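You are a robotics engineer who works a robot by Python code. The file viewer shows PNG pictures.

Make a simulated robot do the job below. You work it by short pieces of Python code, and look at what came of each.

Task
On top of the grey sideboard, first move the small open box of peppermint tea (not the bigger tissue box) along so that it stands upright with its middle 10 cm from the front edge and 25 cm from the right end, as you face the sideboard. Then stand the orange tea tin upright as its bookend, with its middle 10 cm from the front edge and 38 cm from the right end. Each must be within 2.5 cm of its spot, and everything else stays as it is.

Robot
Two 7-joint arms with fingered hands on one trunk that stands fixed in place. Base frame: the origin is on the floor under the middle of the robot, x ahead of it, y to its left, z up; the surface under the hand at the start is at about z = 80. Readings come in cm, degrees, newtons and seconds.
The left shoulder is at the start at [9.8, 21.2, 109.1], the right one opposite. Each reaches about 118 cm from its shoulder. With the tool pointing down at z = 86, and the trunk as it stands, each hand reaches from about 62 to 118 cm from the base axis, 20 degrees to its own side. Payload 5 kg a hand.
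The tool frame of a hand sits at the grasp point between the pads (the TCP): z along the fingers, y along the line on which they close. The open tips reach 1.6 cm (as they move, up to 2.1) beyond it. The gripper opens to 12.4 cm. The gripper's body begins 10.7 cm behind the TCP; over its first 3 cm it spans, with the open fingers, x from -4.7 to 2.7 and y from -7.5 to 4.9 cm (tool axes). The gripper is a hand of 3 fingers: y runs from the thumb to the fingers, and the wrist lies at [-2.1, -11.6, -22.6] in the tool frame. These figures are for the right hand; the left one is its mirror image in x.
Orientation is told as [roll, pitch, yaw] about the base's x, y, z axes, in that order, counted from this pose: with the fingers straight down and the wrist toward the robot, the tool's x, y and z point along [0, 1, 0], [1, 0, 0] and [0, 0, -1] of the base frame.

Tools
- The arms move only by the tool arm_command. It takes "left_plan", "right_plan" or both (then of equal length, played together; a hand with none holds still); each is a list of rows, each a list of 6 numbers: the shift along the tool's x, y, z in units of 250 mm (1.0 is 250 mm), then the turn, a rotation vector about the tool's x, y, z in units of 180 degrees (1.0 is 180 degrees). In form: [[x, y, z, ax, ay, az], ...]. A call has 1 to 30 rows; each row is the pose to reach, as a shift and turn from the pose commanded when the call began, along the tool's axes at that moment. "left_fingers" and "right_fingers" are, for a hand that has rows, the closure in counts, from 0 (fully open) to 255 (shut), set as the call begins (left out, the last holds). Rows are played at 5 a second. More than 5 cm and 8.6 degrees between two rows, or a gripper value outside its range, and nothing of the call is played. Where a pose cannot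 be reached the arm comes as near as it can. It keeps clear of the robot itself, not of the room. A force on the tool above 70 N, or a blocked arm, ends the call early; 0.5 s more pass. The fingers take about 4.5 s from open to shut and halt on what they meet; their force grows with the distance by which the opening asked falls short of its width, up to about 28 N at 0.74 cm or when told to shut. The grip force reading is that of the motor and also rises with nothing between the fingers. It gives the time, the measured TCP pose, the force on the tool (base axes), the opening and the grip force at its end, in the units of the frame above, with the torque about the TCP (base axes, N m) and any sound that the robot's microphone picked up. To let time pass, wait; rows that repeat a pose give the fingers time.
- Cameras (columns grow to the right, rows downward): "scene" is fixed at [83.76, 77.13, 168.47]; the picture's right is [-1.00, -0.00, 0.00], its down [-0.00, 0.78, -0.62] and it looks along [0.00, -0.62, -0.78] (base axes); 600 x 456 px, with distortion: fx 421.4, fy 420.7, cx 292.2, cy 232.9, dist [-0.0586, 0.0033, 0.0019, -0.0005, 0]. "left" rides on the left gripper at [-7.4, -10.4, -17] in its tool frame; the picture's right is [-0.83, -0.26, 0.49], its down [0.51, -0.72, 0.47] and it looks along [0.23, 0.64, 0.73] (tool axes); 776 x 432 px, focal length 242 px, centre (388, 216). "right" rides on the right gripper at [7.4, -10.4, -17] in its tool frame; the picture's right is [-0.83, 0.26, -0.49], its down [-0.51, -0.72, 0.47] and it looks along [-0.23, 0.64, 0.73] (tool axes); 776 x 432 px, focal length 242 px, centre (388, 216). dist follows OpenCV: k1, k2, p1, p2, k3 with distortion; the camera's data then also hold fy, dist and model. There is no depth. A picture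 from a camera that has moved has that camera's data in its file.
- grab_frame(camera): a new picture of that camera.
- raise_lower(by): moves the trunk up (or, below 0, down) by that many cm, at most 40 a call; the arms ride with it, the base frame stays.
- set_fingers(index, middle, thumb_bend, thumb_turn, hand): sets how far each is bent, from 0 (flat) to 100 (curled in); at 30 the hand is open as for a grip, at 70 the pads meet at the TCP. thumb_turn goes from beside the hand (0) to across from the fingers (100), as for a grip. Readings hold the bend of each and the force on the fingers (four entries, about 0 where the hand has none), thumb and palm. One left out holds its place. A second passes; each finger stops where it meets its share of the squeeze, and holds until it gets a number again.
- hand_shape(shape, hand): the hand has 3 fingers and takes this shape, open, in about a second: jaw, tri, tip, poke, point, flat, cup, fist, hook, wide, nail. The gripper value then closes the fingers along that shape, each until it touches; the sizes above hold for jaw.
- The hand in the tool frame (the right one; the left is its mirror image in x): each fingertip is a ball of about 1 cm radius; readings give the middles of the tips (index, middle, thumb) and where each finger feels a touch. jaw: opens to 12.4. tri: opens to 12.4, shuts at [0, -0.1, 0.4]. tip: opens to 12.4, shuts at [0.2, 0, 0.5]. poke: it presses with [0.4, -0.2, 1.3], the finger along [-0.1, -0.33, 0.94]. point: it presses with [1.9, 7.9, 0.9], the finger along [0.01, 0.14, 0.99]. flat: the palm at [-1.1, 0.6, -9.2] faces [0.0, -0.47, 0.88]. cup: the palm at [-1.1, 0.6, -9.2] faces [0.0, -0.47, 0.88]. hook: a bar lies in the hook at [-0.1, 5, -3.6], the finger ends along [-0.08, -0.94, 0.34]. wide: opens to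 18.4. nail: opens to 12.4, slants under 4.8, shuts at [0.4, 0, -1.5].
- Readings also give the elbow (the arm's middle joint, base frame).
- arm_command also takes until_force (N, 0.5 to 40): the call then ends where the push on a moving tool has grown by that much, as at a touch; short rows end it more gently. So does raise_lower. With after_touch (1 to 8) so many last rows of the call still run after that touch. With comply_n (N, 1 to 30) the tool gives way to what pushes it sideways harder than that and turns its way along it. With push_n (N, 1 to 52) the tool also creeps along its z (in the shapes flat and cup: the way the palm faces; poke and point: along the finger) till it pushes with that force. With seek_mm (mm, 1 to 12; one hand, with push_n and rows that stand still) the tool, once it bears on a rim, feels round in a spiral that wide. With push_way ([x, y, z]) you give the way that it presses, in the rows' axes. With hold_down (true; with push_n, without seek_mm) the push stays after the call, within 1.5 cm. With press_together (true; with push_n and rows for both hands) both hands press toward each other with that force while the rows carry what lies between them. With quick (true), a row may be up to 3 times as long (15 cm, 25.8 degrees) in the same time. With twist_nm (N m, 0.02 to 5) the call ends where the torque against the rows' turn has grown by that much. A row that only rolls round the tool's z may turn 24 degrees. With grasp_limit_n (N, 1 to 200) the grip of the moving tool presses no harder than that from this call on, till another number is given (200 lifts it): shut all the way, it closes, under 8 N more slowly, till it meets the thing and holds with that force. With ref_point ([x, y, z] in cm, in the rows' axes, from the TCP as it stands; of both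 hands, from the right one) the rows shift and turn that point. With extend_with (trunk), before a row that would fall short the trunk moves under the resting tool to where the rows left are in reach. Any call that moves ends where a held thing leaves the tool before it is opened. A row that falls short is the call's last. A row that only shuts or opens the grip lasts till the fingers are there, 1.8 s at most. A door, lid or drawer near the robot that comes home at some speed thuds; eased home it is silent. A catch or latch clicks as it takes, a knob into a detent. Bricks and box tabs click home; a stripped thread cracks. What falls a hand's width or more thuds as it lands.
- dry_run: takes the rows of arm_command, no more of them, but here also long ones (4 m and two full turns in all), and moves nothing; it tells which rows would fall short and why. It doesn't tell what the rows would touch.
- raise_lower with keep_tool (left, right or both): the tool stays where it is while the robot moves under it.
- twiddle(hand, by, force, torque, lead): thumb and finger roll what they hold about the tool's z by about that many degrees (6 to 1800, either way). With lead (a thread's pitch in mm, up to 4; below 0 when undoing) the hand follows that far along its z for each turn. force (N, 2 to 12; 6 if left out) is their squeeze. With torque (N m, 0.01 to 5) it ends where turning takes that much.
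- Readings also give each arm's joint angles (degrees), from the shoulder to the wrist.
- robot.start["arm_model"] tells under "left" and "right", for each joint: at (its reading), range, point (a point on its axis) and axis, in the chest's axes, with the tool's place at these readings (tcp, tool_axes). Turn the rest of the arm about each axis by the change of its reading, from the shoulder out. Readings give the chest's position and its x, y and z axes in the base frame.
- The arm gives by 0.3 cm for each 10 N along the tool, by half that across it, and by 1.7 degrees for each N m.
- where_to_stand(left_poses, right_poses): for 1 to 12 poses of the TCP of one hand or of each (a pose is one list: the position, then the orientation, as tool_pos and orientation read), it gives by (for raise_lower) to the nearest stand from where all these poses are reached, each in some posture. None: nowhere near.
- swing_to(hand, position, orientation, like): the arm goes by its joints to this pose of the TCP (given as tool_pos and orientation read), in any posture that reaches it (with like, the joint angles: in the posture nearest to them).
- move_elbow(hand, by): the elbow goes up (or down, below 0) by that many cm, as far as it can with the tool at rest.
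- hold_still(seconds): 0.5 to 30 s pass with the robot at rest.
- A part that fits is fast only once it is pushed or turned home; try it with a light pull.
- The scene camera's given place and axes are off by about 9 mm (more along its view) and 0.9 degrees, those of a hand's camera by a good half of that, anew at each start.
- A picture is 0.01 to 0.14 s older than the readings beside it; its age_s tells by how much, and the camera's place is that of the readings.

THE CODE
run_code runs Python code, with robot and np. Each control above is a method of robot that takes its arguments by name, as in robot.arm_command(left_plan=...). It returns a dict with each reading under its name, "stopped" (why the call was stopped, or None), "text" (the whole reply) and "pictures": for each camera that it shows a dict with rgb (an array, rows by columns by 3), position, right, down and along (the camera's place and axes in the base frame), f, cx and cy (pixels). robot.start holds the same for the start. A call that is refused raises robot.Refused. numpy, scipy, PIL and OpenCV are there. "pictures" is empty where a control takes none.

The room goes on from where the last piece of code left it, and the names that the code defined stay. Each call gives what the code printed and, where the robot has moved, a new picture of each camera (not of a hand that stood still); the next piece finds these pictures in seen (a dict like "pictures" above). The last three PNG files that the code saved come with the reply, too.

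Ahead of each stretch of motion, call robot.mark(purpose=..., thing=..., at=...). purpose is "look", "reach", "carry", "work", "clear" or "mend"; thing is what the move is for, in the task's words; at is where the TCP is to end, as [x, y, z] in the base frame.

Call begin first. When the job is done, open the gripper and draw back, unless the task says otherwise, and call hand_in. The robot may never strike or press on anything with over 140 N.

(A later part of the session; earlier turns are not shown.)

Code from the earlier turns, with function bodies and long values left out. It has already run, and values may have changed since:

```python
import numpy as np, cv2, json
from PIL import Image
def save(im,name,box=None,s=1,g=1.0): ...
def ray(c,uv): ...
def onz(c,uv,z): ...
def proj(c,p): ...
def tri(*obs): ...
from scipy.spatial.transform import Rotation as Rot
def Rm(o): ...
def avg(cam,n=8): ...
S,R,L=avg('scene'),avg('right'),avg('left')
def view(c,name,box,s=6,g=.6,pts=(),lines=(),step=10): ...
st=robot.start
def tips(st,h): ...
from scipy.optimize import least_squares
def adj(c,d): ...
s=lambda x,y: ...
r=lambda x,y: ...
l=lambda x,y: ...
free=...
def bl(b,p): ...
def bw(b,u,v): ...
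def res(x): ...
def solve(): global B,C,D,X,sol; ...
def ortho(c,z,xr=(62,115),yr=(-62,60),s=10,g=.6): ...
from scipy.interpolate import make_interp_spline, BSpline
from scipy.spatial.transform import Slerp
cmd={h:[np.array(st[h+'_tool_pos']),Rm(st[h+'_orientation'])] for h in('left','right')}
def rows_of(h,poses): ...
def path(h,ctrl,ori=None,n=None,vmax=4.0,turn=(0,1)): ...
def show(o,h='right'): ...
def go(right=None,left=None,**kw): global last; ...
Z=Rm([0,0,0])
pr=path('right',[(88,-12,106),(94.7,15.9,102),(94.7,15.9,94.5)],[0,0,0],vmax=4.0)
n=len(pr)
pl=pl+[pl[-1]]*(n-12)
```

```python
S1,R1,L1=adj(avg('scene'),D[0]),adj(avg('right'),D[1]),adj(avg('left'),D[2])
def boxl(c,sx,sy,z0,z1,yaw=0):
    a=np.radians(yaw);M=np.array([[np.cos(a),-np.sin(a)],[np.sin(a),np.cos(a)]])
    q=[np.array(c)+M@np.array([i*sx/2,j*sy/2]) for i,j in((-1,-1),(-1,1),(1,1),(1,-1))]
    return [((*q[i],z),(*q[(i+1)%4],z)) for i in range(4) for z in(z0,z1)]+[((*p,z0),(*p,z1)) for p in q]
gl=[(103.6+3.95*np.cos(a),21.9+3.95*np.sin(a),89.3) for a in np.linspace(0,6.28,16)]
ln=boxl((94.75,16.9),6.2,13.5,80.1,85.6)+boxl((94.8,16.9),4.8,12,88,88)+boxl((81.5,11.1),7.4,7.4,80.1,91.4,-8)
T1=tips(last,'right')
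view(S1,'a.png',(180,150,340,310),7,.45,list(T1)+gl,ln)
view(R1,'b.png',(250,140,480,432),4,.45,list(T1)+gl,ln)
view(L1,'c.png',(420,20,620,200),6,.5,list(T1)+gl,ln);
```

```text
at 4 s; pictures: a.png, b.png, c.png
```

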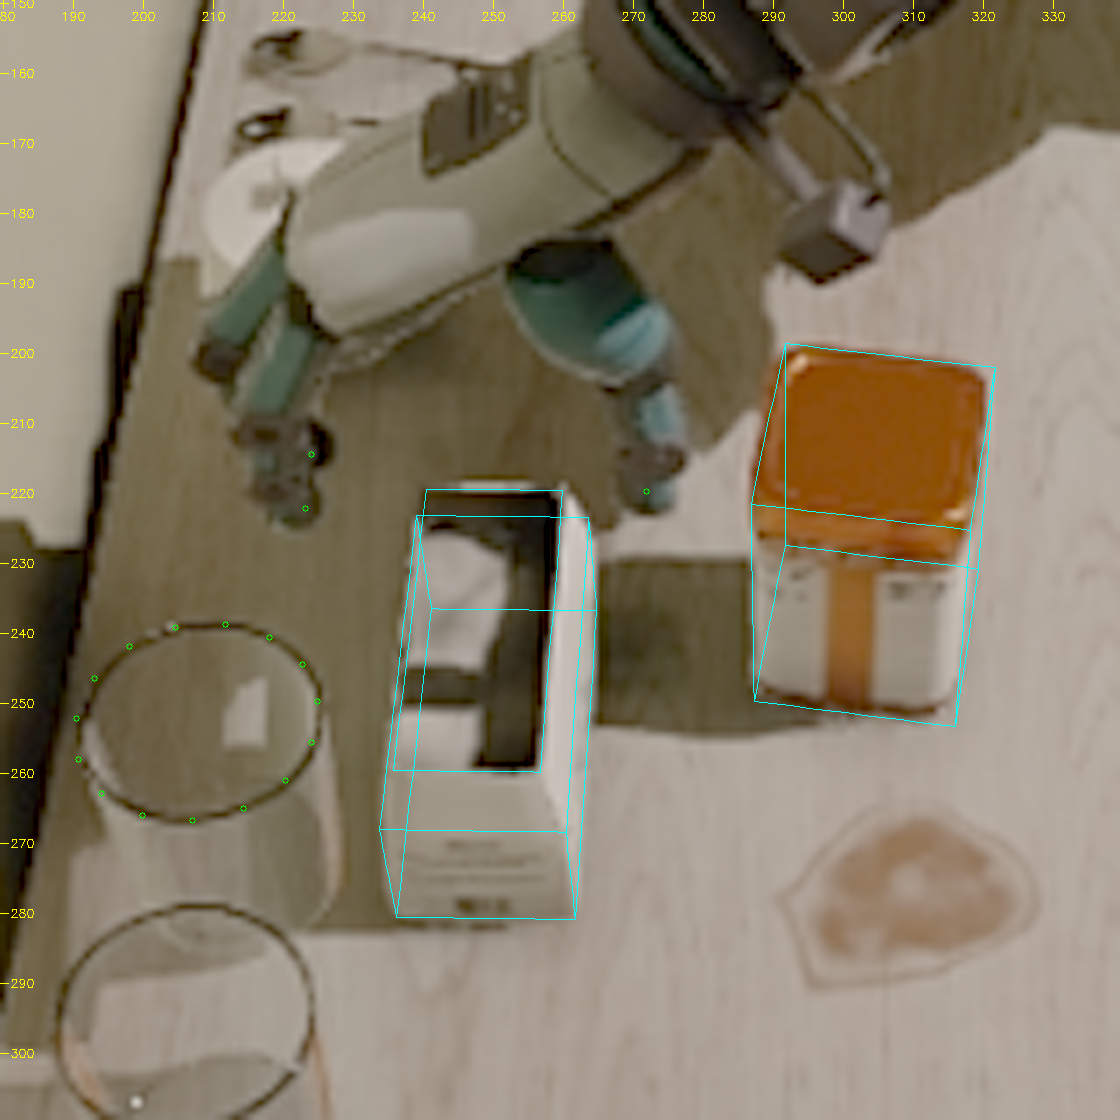

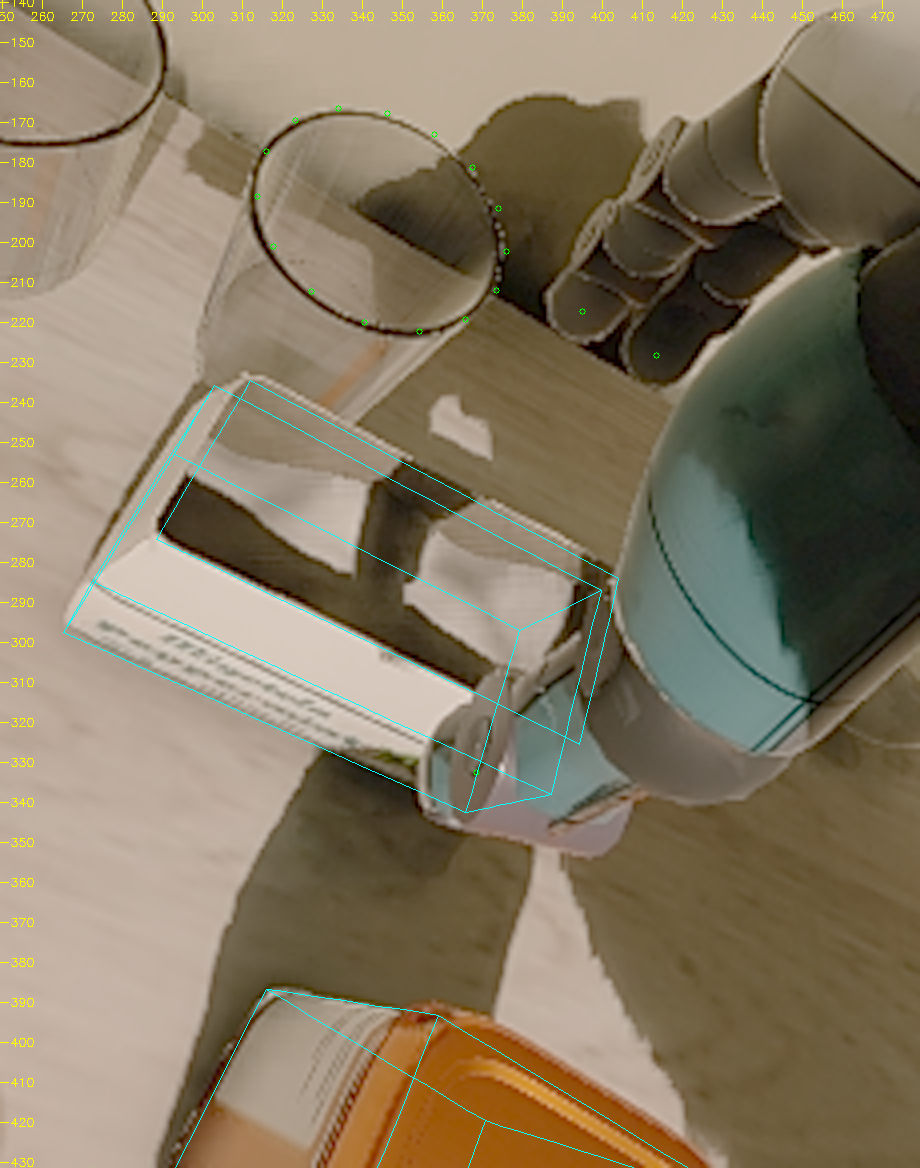

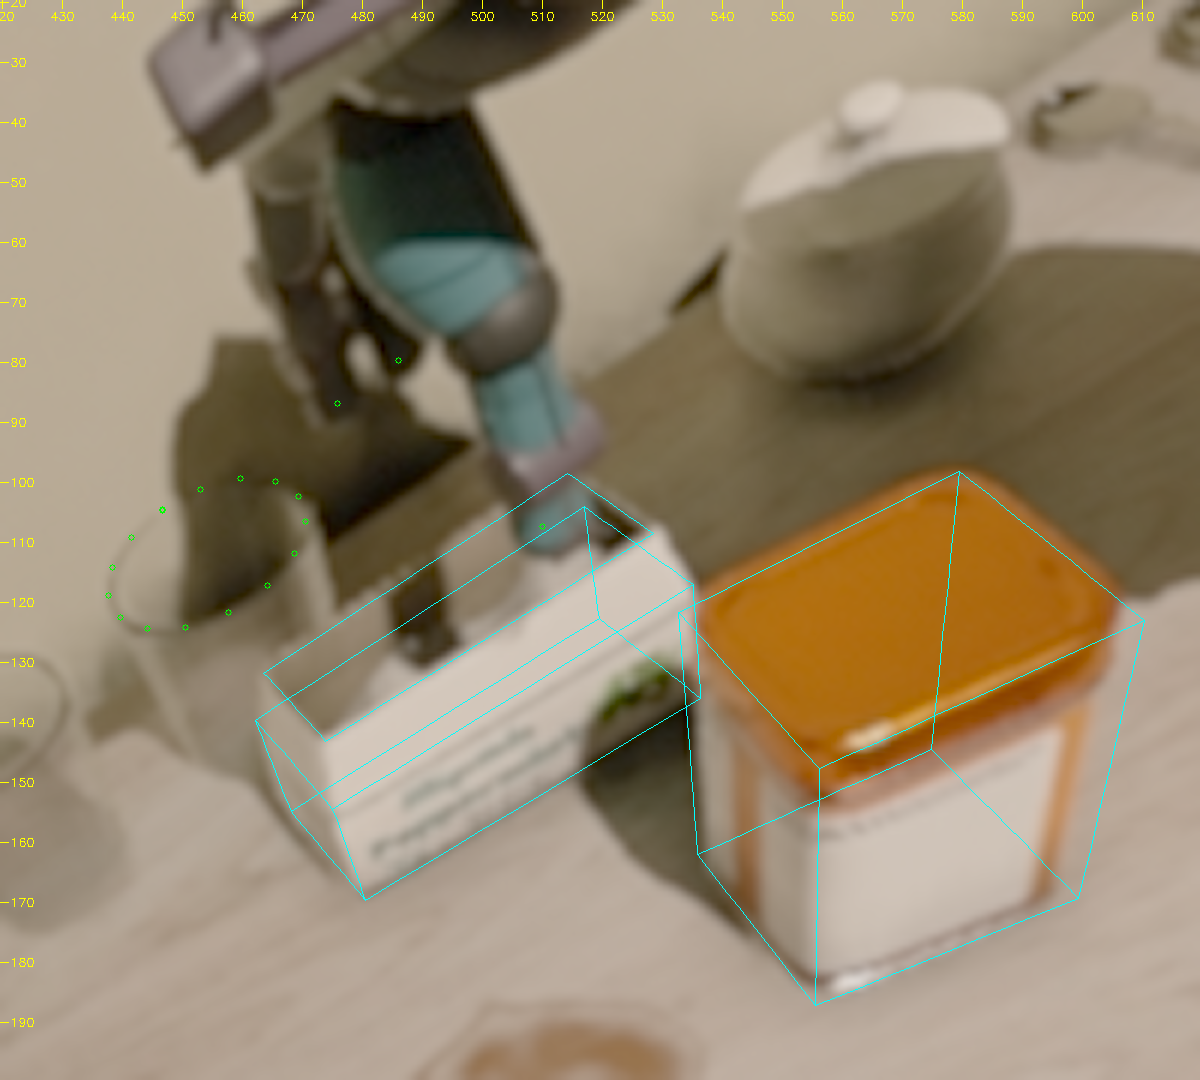

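```python
print('PIP outer face',tri((S1,np.array((216.5,213))),(R1,np.array((415.5,177))),(L1,np.array((462.5,68)))))
print('DIP outer face',tri((S1,np.array((219,219.5))),(R1,np.array((397.5,197))),(L1,np.array((468.5,80)))))
am=st['arm_model']['right'];CA=np.array(st['chest axes']).T;CP=np.array(st['chest position'])
def fk(q):
    M=np.eye(3);t=np.zeros(3);pts=[]
    for i in range(7):
        p=np.array(am['point'][i]);a=np.array(am['axis'][i]);pts.append(CP+CA@(M@p+t))
        Ri=Rot.from_rotvec(a/np.linalg.norm(a)*np.radians(q[i]-am['at'][i])).as_matrix()
        t=t+M@(p-Ri@p);M=M@Ri
    return CP+CA@(M@am['tcp']+t),CA@M@np.array(am['tool_axes']).T,np.array(pts)
q1=np.array(last['right_joint angles']);print(fk(q1))
def ik(p,M,q0,w=.002):
    rg=np.array(am['range'])
    f=lambda q:(lambda F:np.r_[F[0]-p,30*Rot.from_matrix(F[1]@M.T).as_rotvec(),w*(q-q0)])(fk(q))
    return least_squares(f,np.clip(q0,rg[:,0]+.1,rg[:,1]-.1),bounds=(rg[:,0],rg[:,1])).x
q=q1
W=np.array([(94.7,15.9,94.5),(94.7,15.3,83.5),(94,15.3,90),(91,-5,90),(80,-28,88),(78.8,-31.3,83.5),(78.8,-31.3,95),(81.5,11,100),(81.5,11,88),(78.8,-16.7,88),(78.8,-16.7,104)])
for a,b in zip(W[:-1],W[1:]):
    for t in np.linspace(0,1,6)[1:]:q=ik(a+(b-a)*t,Z,q)
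    print(b,q.round(0),fk(q)[2][3],'| near start posture',fk(ik(b,Z,np.array(am['at'])))[2][3])
```

```text
PIP outer face (array([100.72,  18.12,  98.96]), [[-0.2, -0.8], [-1.4, 0.8], [-0.3, 0.2]])
DIP outer face (array([100.54,  17.83,  96.1 ]), [[0.1, 0.2], [1.5, 1.2], [-0.8, 0.3]])
(array([94.57, 15.92, 94.46]), array([[ 0.,  1.,  0.],
       [ 1., -0., -0.],
       [-0.,  0., -1.]]), array([[  9.72, -12.86, 109.13],
       [  9.72, -21.23, 109.13],
       [ 23.96, -21.98, 107.5 ],
       [ 57.52, -20.43, 105.06],
       [ 67.76, -10.55, 108.24],
       [ 82.98,  13.81, 117.01],
       [ 86.29,  13.8 , 112.61]]))
[94.7 15.3 83.5] [ 112.    5.  -71.   66. -141.   80. -123.] [ 56.64 -21.68  99.14] | near start posture [ 56.18 -20.87  97.17]
[94.  15.3 90. ] [ 116.    5.  -69.   68. -138.   84. -124.] [ 57.21 -21.81 102.32] | near start posture [ 56.92 -21.02 100.53]
[91. -5. 90.] [ 112.   27.  -65.   88. -134.   86. -128.] [ 52.8  -40.22  99.91] | near start posture [ 52.65 -38.74  96.81]
[ 80. -28.  88.] [ 103.   57.  -59.  109. -125.   79. -133.] [ 37.07 -59.5   99.66] | near start posture [ 37.46 -57.71  94.93]
[ 78.8 -31.3  83.5] [  99.   61.  -60.  110. -126.   74. -134.] [ 33.7  -61.5   98.87] | near start posture [ 33.77 -59.95  94.15]
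[ 78.8 -31.3  95. ] [ 108.   59.  -56.  109. -119.   83. -137.] [ 35.85 -60.94 102.61] | near start posture [ 36.92 -59.14  97.95]
[ 81.5  11.  100. ] [ 120.   15.  -67.   93. -131.  100. -114.] [ 56.77 -30.12 106.1 ] | near start posture [ 56.71 -28.51 102.76]
[81.5 11.  88. ] [ 113.   17.  -72.   95. -137.   94. -111.] [ 55.57 -31.58  99.51] | near start posture [ 54.81 -29.86  95.2 ]
[ 78.8 -16.7  88. ] [ 108.   48.  -65.  112. -129.   85. -122.] [ 43.1  -54.37  99.66] | near start posture [ 43.15 -51.95  93.61]
[ 78.8 -16.7 104. ] [ 120.   44.  -60.  108. -119.   96. -126.] [ 46.06 -52.48 106.96] | near start posture [ 47.51 -49.87 101.82]
at 4 s; pictures: none, as the robot has not moved
```

```python
def hl(c,uv):
    o,d=ray(c,uv);return o[:2],d[:2]/np.linalg.norm(d[:2])
for uv in [(640,165),(700,125),(770,85)]:
    o,d=hl(C['R'],uv);print([ (o+d*(x-o[0])/d[0]) for x in (112,113,114)])
for uv in [(215,2),(224,80)]:
    o,d=hl(C['S'],uv);print([ (o+d*(y-o[1])/d[1]) for y in (-68,-70,-72)])
view(C['R'],'a.png',(560,40,776,220),5,.35)
view(S1,'b.png',(330,50,480,230),6,.35)
view(C['R'],'c.png',(300,340,440,432),7,.35);
print(onz(S1,(380,213),0),onz(C['R'],(338,410),0))
```

```text
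[array([112.  , -71.76]), array([113. , -72.7]), array([114.  , -73.64])]
[array([112.  , -69.59]), array([113.  , -70.49]), array([114.  , -71.39])]
[array([112.  , -68.92]), array([113.  , -69.81]), array([114. , -70.7])]
[array([111.31, -68.  ]), array([111.7, -70. ]), array([112.08, -72.  ])]
[array([111.84, -68.  ]), array([112.23, -70.  ]), array([112.62, -72.  ])]
[ 39.29 -68.1    0.  ] [ 58.47 -69.91   0.  ]
at 4 s; pictures: a.png, b.png, c.png
```

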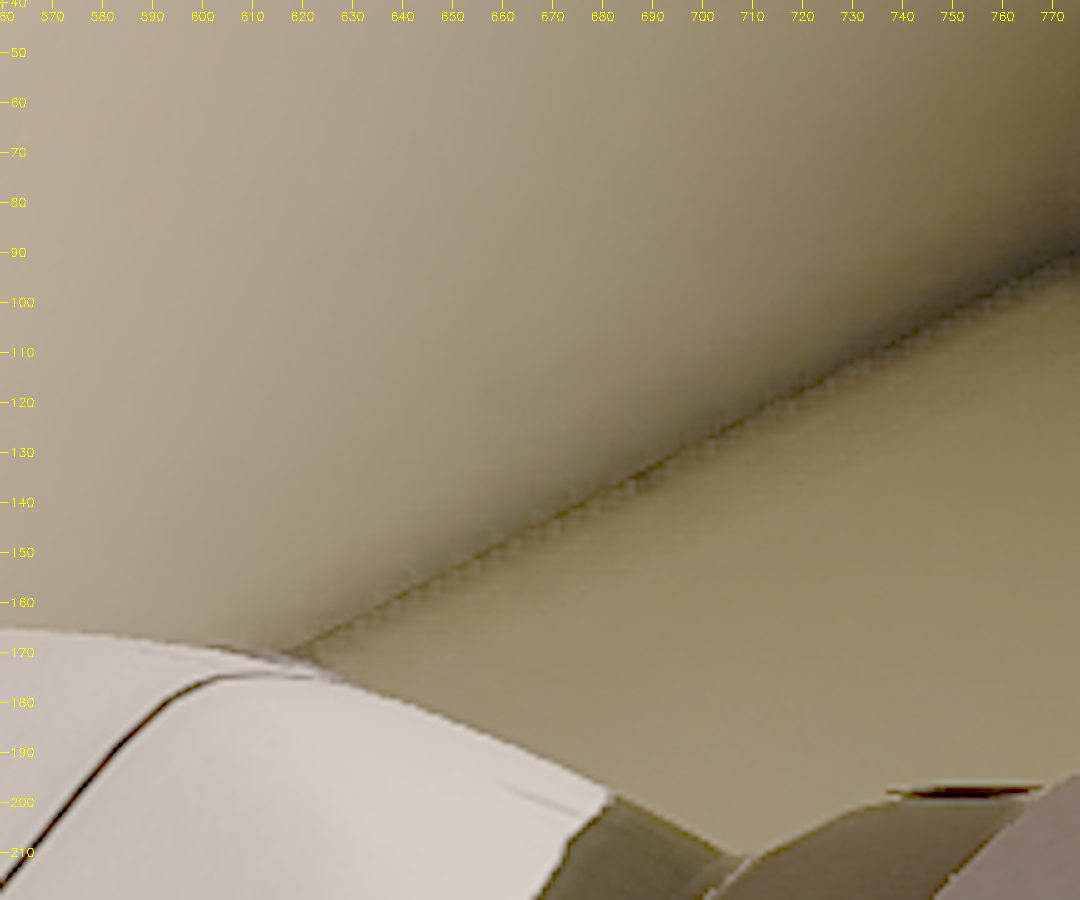

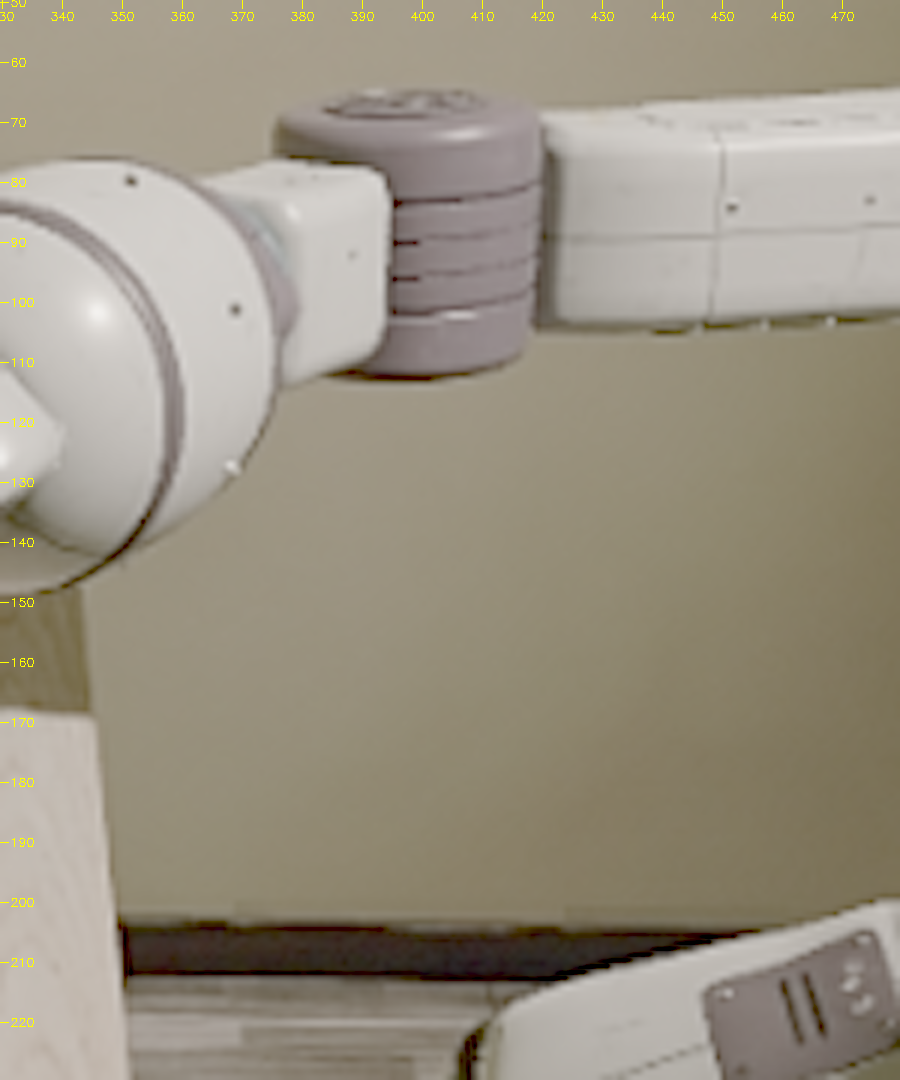

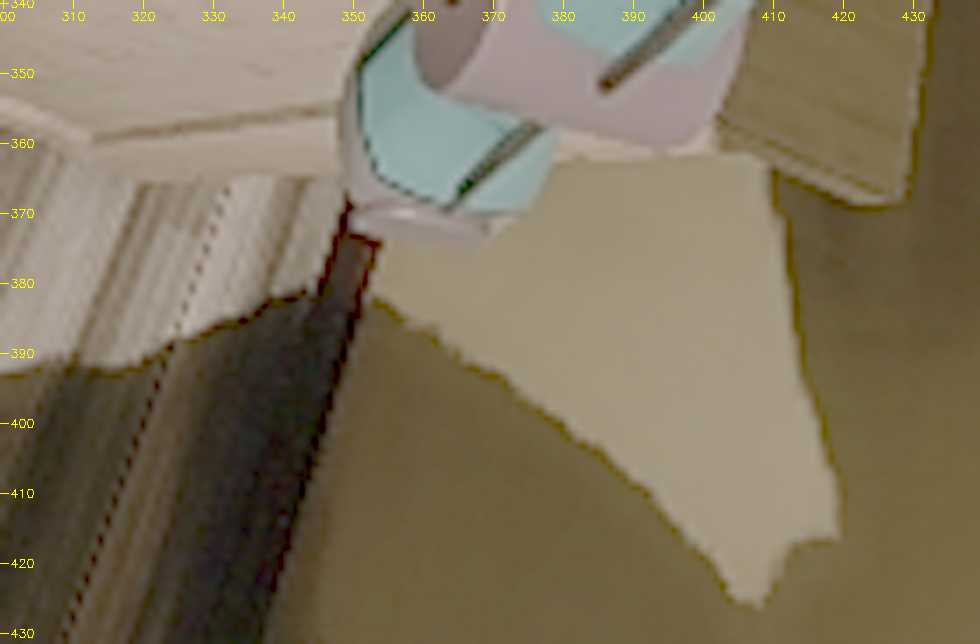

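```python
robot.mark(purpose='reach',thing='small open box of peppermint tea',at=[94.75,15.2,83.6])
o=robot.move_elbow(hand='right',by=-5);print(o['stopped'],o['right_elbow'],o['right_tool_pos'],o['right_joint angles'])
pr=path('right',[(94.8,15.15,92.5),(94.8,15.15,90),(94.8,15.15,83.6)],n=8)
o=go(right=pr,right_fingers=88)
```

```text
None [56.61, -17.67, 100.28] [94.55, 16.07, 94.6] [112.7, -0.7, -54.6, 64.7, -148.6, 90.7, -132.1]
time: 7.4
left_tool_pos: [63.19, 40.82, 110.95]
left_orientation: [-0.1, 0.0, -0.1]
left_force: [0.7, 0.2, -0.1]
left_torque: [0.01, -0.02, -0.01]
left_grip_width: 12.35
left_finger_force: 0.1
left_shape: jaw
left_bend: [30.0, 30.0, 30.0, 97.0]
left_finger forces: [0.0, 0.1, 0.0, 0.0, 0.0, 0.1]
left_fingertips: [[-0.84, 7.14, 0.38], [1.54, 7.12, 0.47], [0.01, -7.22, 0.18]]
left_joint angles: [113.5, 76.2, -41.9, 118.8, 80.6, -94.6, 37.5]
left_elbow: [23.51, 67.23, 108.94]
right_tool_pos: [94.74, 15.27, 83.69]
right_orientation: [0.2, 0.0, 0.0]
right_force: [0.0, -0.5, 1.3]
right_torque: [-0.02, -0.04, 0.02]
right_grip_width: 8.24
right_finger_force: 0.0
right_shape: jaw
right_bend: [44.0, 44.0, 43.0, 99.0]
right_finger forces: [0.0, 0.0, 0.0, 0.0, 0.1, 0.1]
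right_fingertips: [[0.83, 5.05, 0.56], [-1.52, 4.97, 0.47], [0.05, -4.99, 0.46]]
right_joint angles: [113.4, 5.1, -72.2, 66.3, -139.4, 79.6, -122.1]
right_elbow: [56.93, -22.24, 99.79]
right joints allow a turn about the tool's z of: [70.0, -40.0]
trunk travel left (down, up): [-28.0, 28.3]
chest position: [8.13, 0.03, 110.29]
chest axes: [[0.8099, 0.0, -0.5866], [0.0, 1.0, 0.0001], [0.5866, 0.0, 0.8099]]
at 7 s; pictures: scene, right
```

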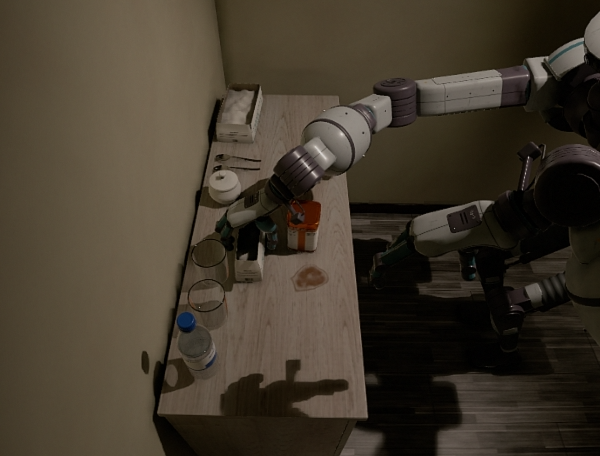

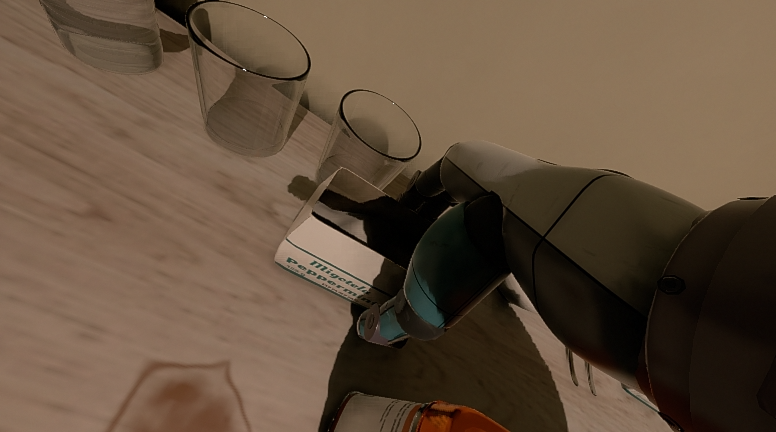

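```python
o=go(right=[tuple(cmd['right'])],right_fingers=255,grasp_limit_n=6)
R2=adj(avg('right'),D[1]);S2=adj(avg('scene'),D[0]);L2=adj(avg('left'),D[2])
view(R2,'a.png',(250,70,480,380),4,.45,gl,ln)
view(S2,'b.png',(180,150,340,310),6,.45,gl,ln);
```

```text
time: 9.1
left_tool_pos: [63.21, 40.83, 110.94]
left_orientation: [-0.1, 0.0, -0.1]
left_force: [0.3, 0.4, -0.2]
left_mean force: [0.0, 0.21, 0.01]
left_torque: [-0.01, -0.02, 0.01]
left_grip_width: 12.35
left_finger_force: 0.0
left_shape: jaw
left_bend: [30.0, 30.0, 30.0, 97.0]
left_finger forces: [0.0, 0.0, 0.0, 0.1, 0.0, 0.1]
left_fingertips: [[-0.84, 7.14, 0.38], [1.54, 7.12, 0.47], [0.01, -7.22, 0.18]]
left_joint angles: [113.5, 76.2, -41.9, 118.8, 80.6, -94.6, 37.5]
left_elbow: [23.51, 67.23, 108.94]
right_tool_pos: [94.74, 15.3, 83.67]
right_orientation: [0.2, 0.0, 0.0]
right_force: [-0.9, 0.8, 0.1]
right_mean force: [0.01, 0.22, 0.1]
right_torque: [0.02, -0.02, 0.02]
right_grip_width: 6.1
right_finger_force: 5.8
right_shape: jaw
right_bend: [52.0, 51.0, 50.0, 100.0]
right_finger forces: [2.9, 2.3, 0.1, 0.0, 5.0, 0.0]
right_fingertips: [[0.78, 3.81, 0.51], [-1.62, 3.99, 0.56], [-0.04, -4.49, 0.29]]
right_touch: [[0.77, 3.09, 0.5], [-1.55, 2.97, 0.53], [0.03, -3.55, 0.3]]
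right_joint angles: [113.4, 5.1, -72.2, 66.3, -139.4, 79.6, -122.2]
right_elbow: [56.82, -22.33, 99.83]
right joints allow a turn about the tool's z of: [70.0, -40.0]
trunk travel left (down, up): [-28.0, 28.3]
chest position: [8.15, 0.04, 110.29]
chest axes: [[0.8098, 0.0, -0.5867], [0.0, 1.0, 0.0], [0.5867, 0.0, 0.8098]]
at 9 s; pictures: scene, right, a.png, b.png
```

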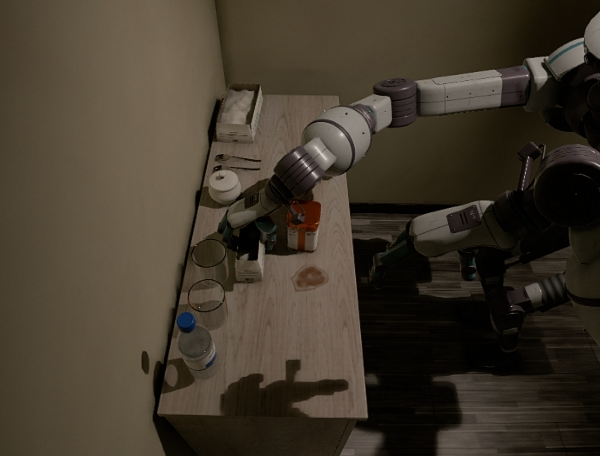

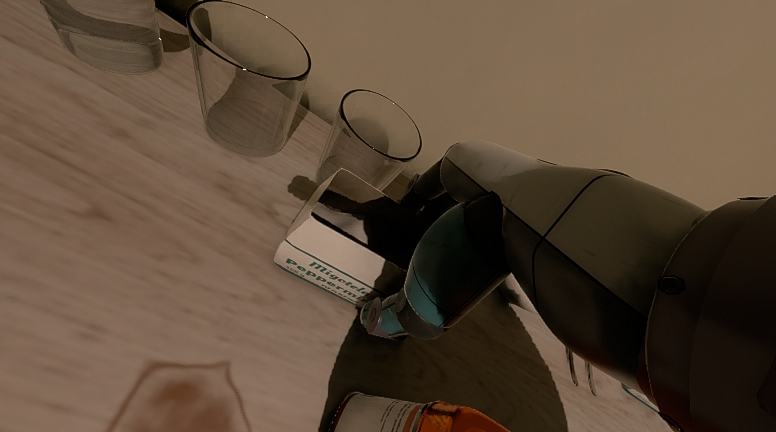

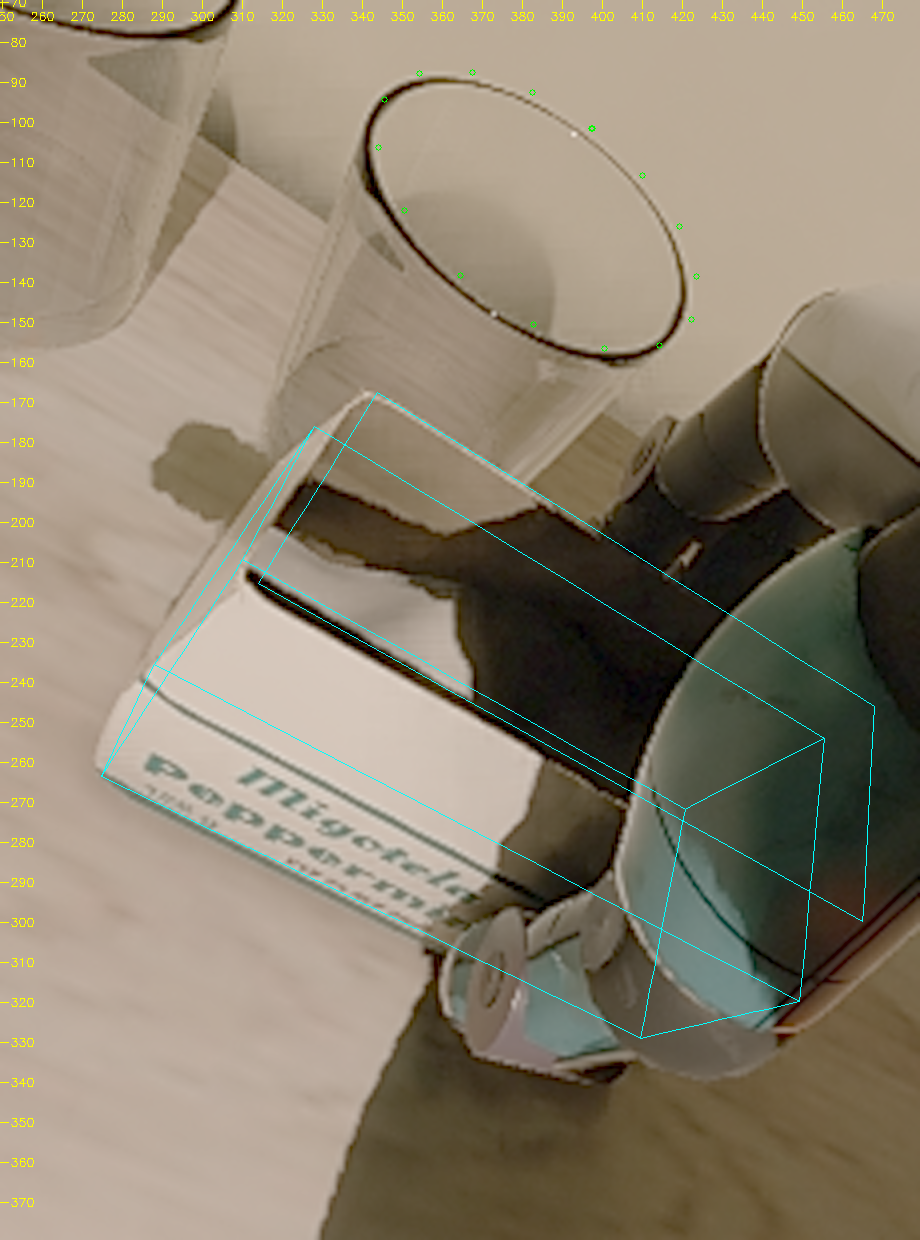

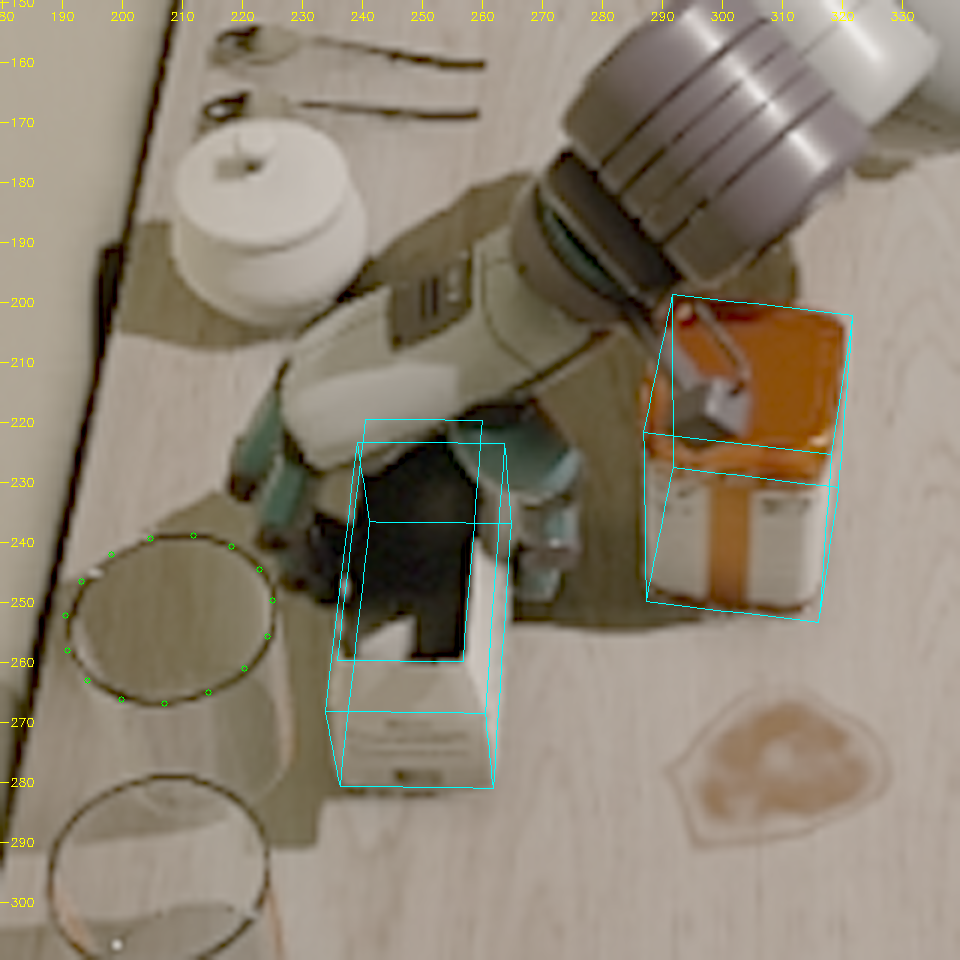

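```python
robot.mark(purpose='carry',thing='small open box of peppermint tea',at=[79.05,-31.3,83.7])
o=go(right=path('right',[(94.6,15.0,87),(94.2,14.3,90.5)],n=6))
R3=adj(avg('right'),D[1])
Image.fromarray(np.hstack([view(c,None,(250,130,480,380),3,.45) for c in (R2,R3)])).save('a.png')
```

```text
time: 10.8
left_tool_pos: [63.22, 40.84, 110.92]
left_orientation: [-0.1, 0.0, -0.1]
left_force: [0.3, 1.0, -0.1]
left_torque: [-0.01, -0.01, 0.01]
left_grip_width: 12.35
left_finger_force: 0.2
left_shape: jaw
left_bend: [30.0, 30.0, 30.0, 97.0]
left_finger forces: [0.1, 0.0, 0.1, 0.0, 0.0, 0.0]
left_fingertips: [[-0.84, 7.14, 0.38], [1.54, 7.12, 0.47], [0.01, -7.22, 0.18]]
left_joint angles: [113.5, 76.2, -41.9, 118.8, 80.6, -94.6, 37.5]
left_elbow: [23.51, 67.23, 108.94]
right_tool_pos: [94.04, 14.4, 90.52]
right_orientation: [0.2, 0.0, 0.0]
right_force: [-0.7, -0.8, -1.1]
right_torque: [-0.02, -0.03, -0.03]
right_grip_width: 5.99
right_finger_force: 6.2
right_shape: jaw
right_bend: [52.0, 52.0, 49.0, 100.0]
right_finger forces: [3.1, 2.7, 0.1, 0.0, 5.7, 0.0]
right_fingertips: [[0.78, 3.81, 0.51], [-1.63, 3.83, 0.56], [0.05, -4.44, 0.37]]
right_touch: [[0.78, 3.01, 0.46], [-1.57, 3.03, 0.54], [0.08, -3.47, 0.34]]
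right_joint angles: [117.7, 6.2, -70.6, 68.4, -136.0, 83.8, -123.1]
right_elbow: [57.27, -22.62, 103.43]
right joints allow a turn about the tool's z of: [70.0, -40.0]
trunk travel left (down, up): [-28.0, 28.3]
chest position: [8.16, 0.05, 110.29]
chest axes: [[0.8097, 0.0, -0.5868], [0.0, 1.0, -0.0001], [0.5868, 0.0, 0.8097]]
at 11 s; pictures: scene, right, a.png
```

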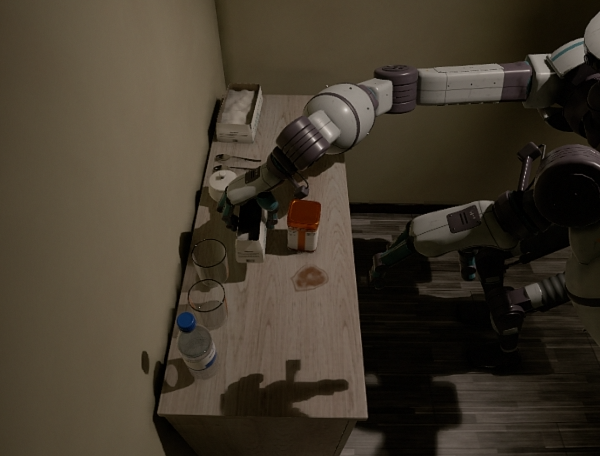

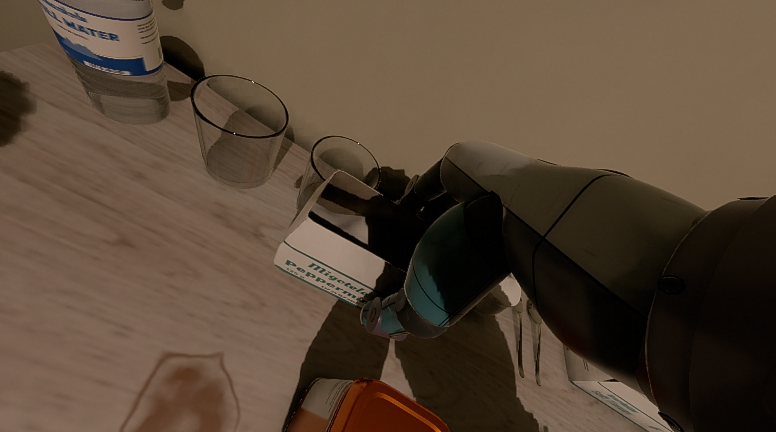

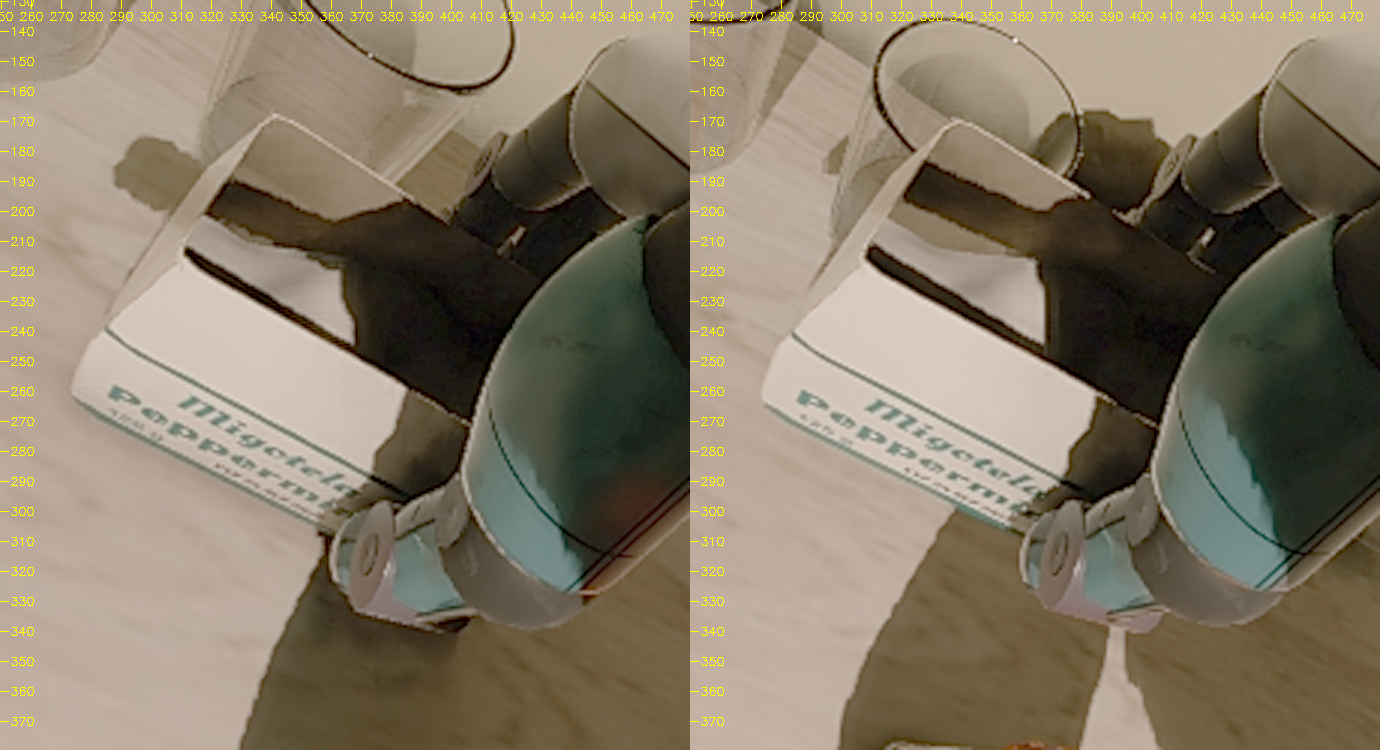

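```python
pr=path('right',[(93.5,9,96),(90,-8,96),(81,-25,92),(79.6,-29,87.3)],vmax=3.6)
print(np.array([p for p,M in pr]))
o=go(right=pr)
R4=adj(avg('right'),D[1]);S4=adj(avg('scene'),D[0])
p=np.array(o['right_tool_pos']);c=p[:2]+[-.2,1.75];dz=p[2]-83.67
cs=[bw(B,0,B[1]),bw(B,0,B[2]),bw(B,B[3],B[2]),bw(B,B[3],B[1])]
ed=[(cs[0],bw(B,0,5)),(cs[3],cs[0])]
lb=boxl(c,6.2,13.5,80.1+dz,85.6+dz)+boxl(c,4.8,12,88+dz,88+dz)
view(R4,'a.png',(0,0,776,432),2,.5,[],lb+ed,step=50)
view(S4,'b.png',(230,0,530,200),5,.45,tips(o,'right'),lb+ed,step=20);
```

```text
[[ 94.17  14.04  90.76]
 [ 94.05  13.24  91.52]
 [ 93.84  11.82  92.65]
 [ 93.49   9.65  93.97]
 [ 92.96   6.66  95.16]
 [ 92.32   3.32  95.84]
 [ 91.63  -0.07  96.  ]
 [ 90.79  -3.43  95.89]
 [ 89.76  -6.74  95.64]
 [ 88.55  -9.96  95.24]
 [ 87.19 -13.11  94.72]
 [ 85.68 -16.16  94.08]
 [ 84.11 -19.15  93.28]
 [ 82.63 -22.09  92.19]
 [ 81.36 -24.76  90.82]
 [ 80.49 -26.73  89.47]
 [ 79.95 -28.04  88.32]
 [ 79.68 -28.77  87.56]
 [ 79.6  -29.    87.3 ]]
time: 13.7
left_tool_pos: [63.2, 40.84, 110.91]
left_orientation: [-0.1, 0.0, -0.1]
left_force: [-0.8, 0.1, 0.6]
left_torque: [0.02, -0.01, -0.01]
left_grip_width: 12.35
left_finger_force: 0.1
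left_shape: jaw
left_bend: [30.0, 30.0, 30.0, 97.0]
left_finger forces: [0.0, 0.0, 0.0, 0.1, 0.0, 0.0]
left_fingertips: [[-0.84, 7.14, 0.38], [1.54, 7.12, 0.47], [0.01, -7.22, 0.18]]
left_joint angles: [113.5, 76.2, -41.8, 118.8, 80.7, -94.6, 37.6]
left_elbow: [23.63, 66.89, 108.87]
right_tool_pos: [84.37, -18.53, 93.44]
right_orientation: [0.1, -0.2, 0.1]
right_force: [0.8, -1.3, 0.0]
right_torque: [0.01, -0.04, 0.02]
right_grip_width: 4.16
right_finger_force: 0.0
right_shape: jaw
right_bend: [57.0, 57.0, 56.0, 100.0]
right_finger forces: [0.1, 0.0, 0.1, 0.0, 0.0, 0.1]
right_fingertips: [[0.8, 2.89, 0.47], [-1.6, 3.04, 0.52], [-0.03, -3.29, 0.39]]
right_joint angles: [110.9, 44.5, -61.3, 102.4, -126.3, 86.1, -130.2]
right_elbow: [45.34, -52.32, 101.38]
right joints allow a turn about the tool's z of: [320.0, -30.0]
trunk travel left (down, up): [-28.0, 28.3]
chest position: [8.08, -0.01, 110.32]
chest axes: [[0.8103, 0.0003, -0.5861], [-0.0001, 1.0, 0.0005], [0.5861, -0.0003, 0.8103]]
heard: thud
stopped in row 13 (right hand): the held thing left the tool; the commanded pose is now the measured one
at 14 s; pictures: scene, right, a.png, b.png
```

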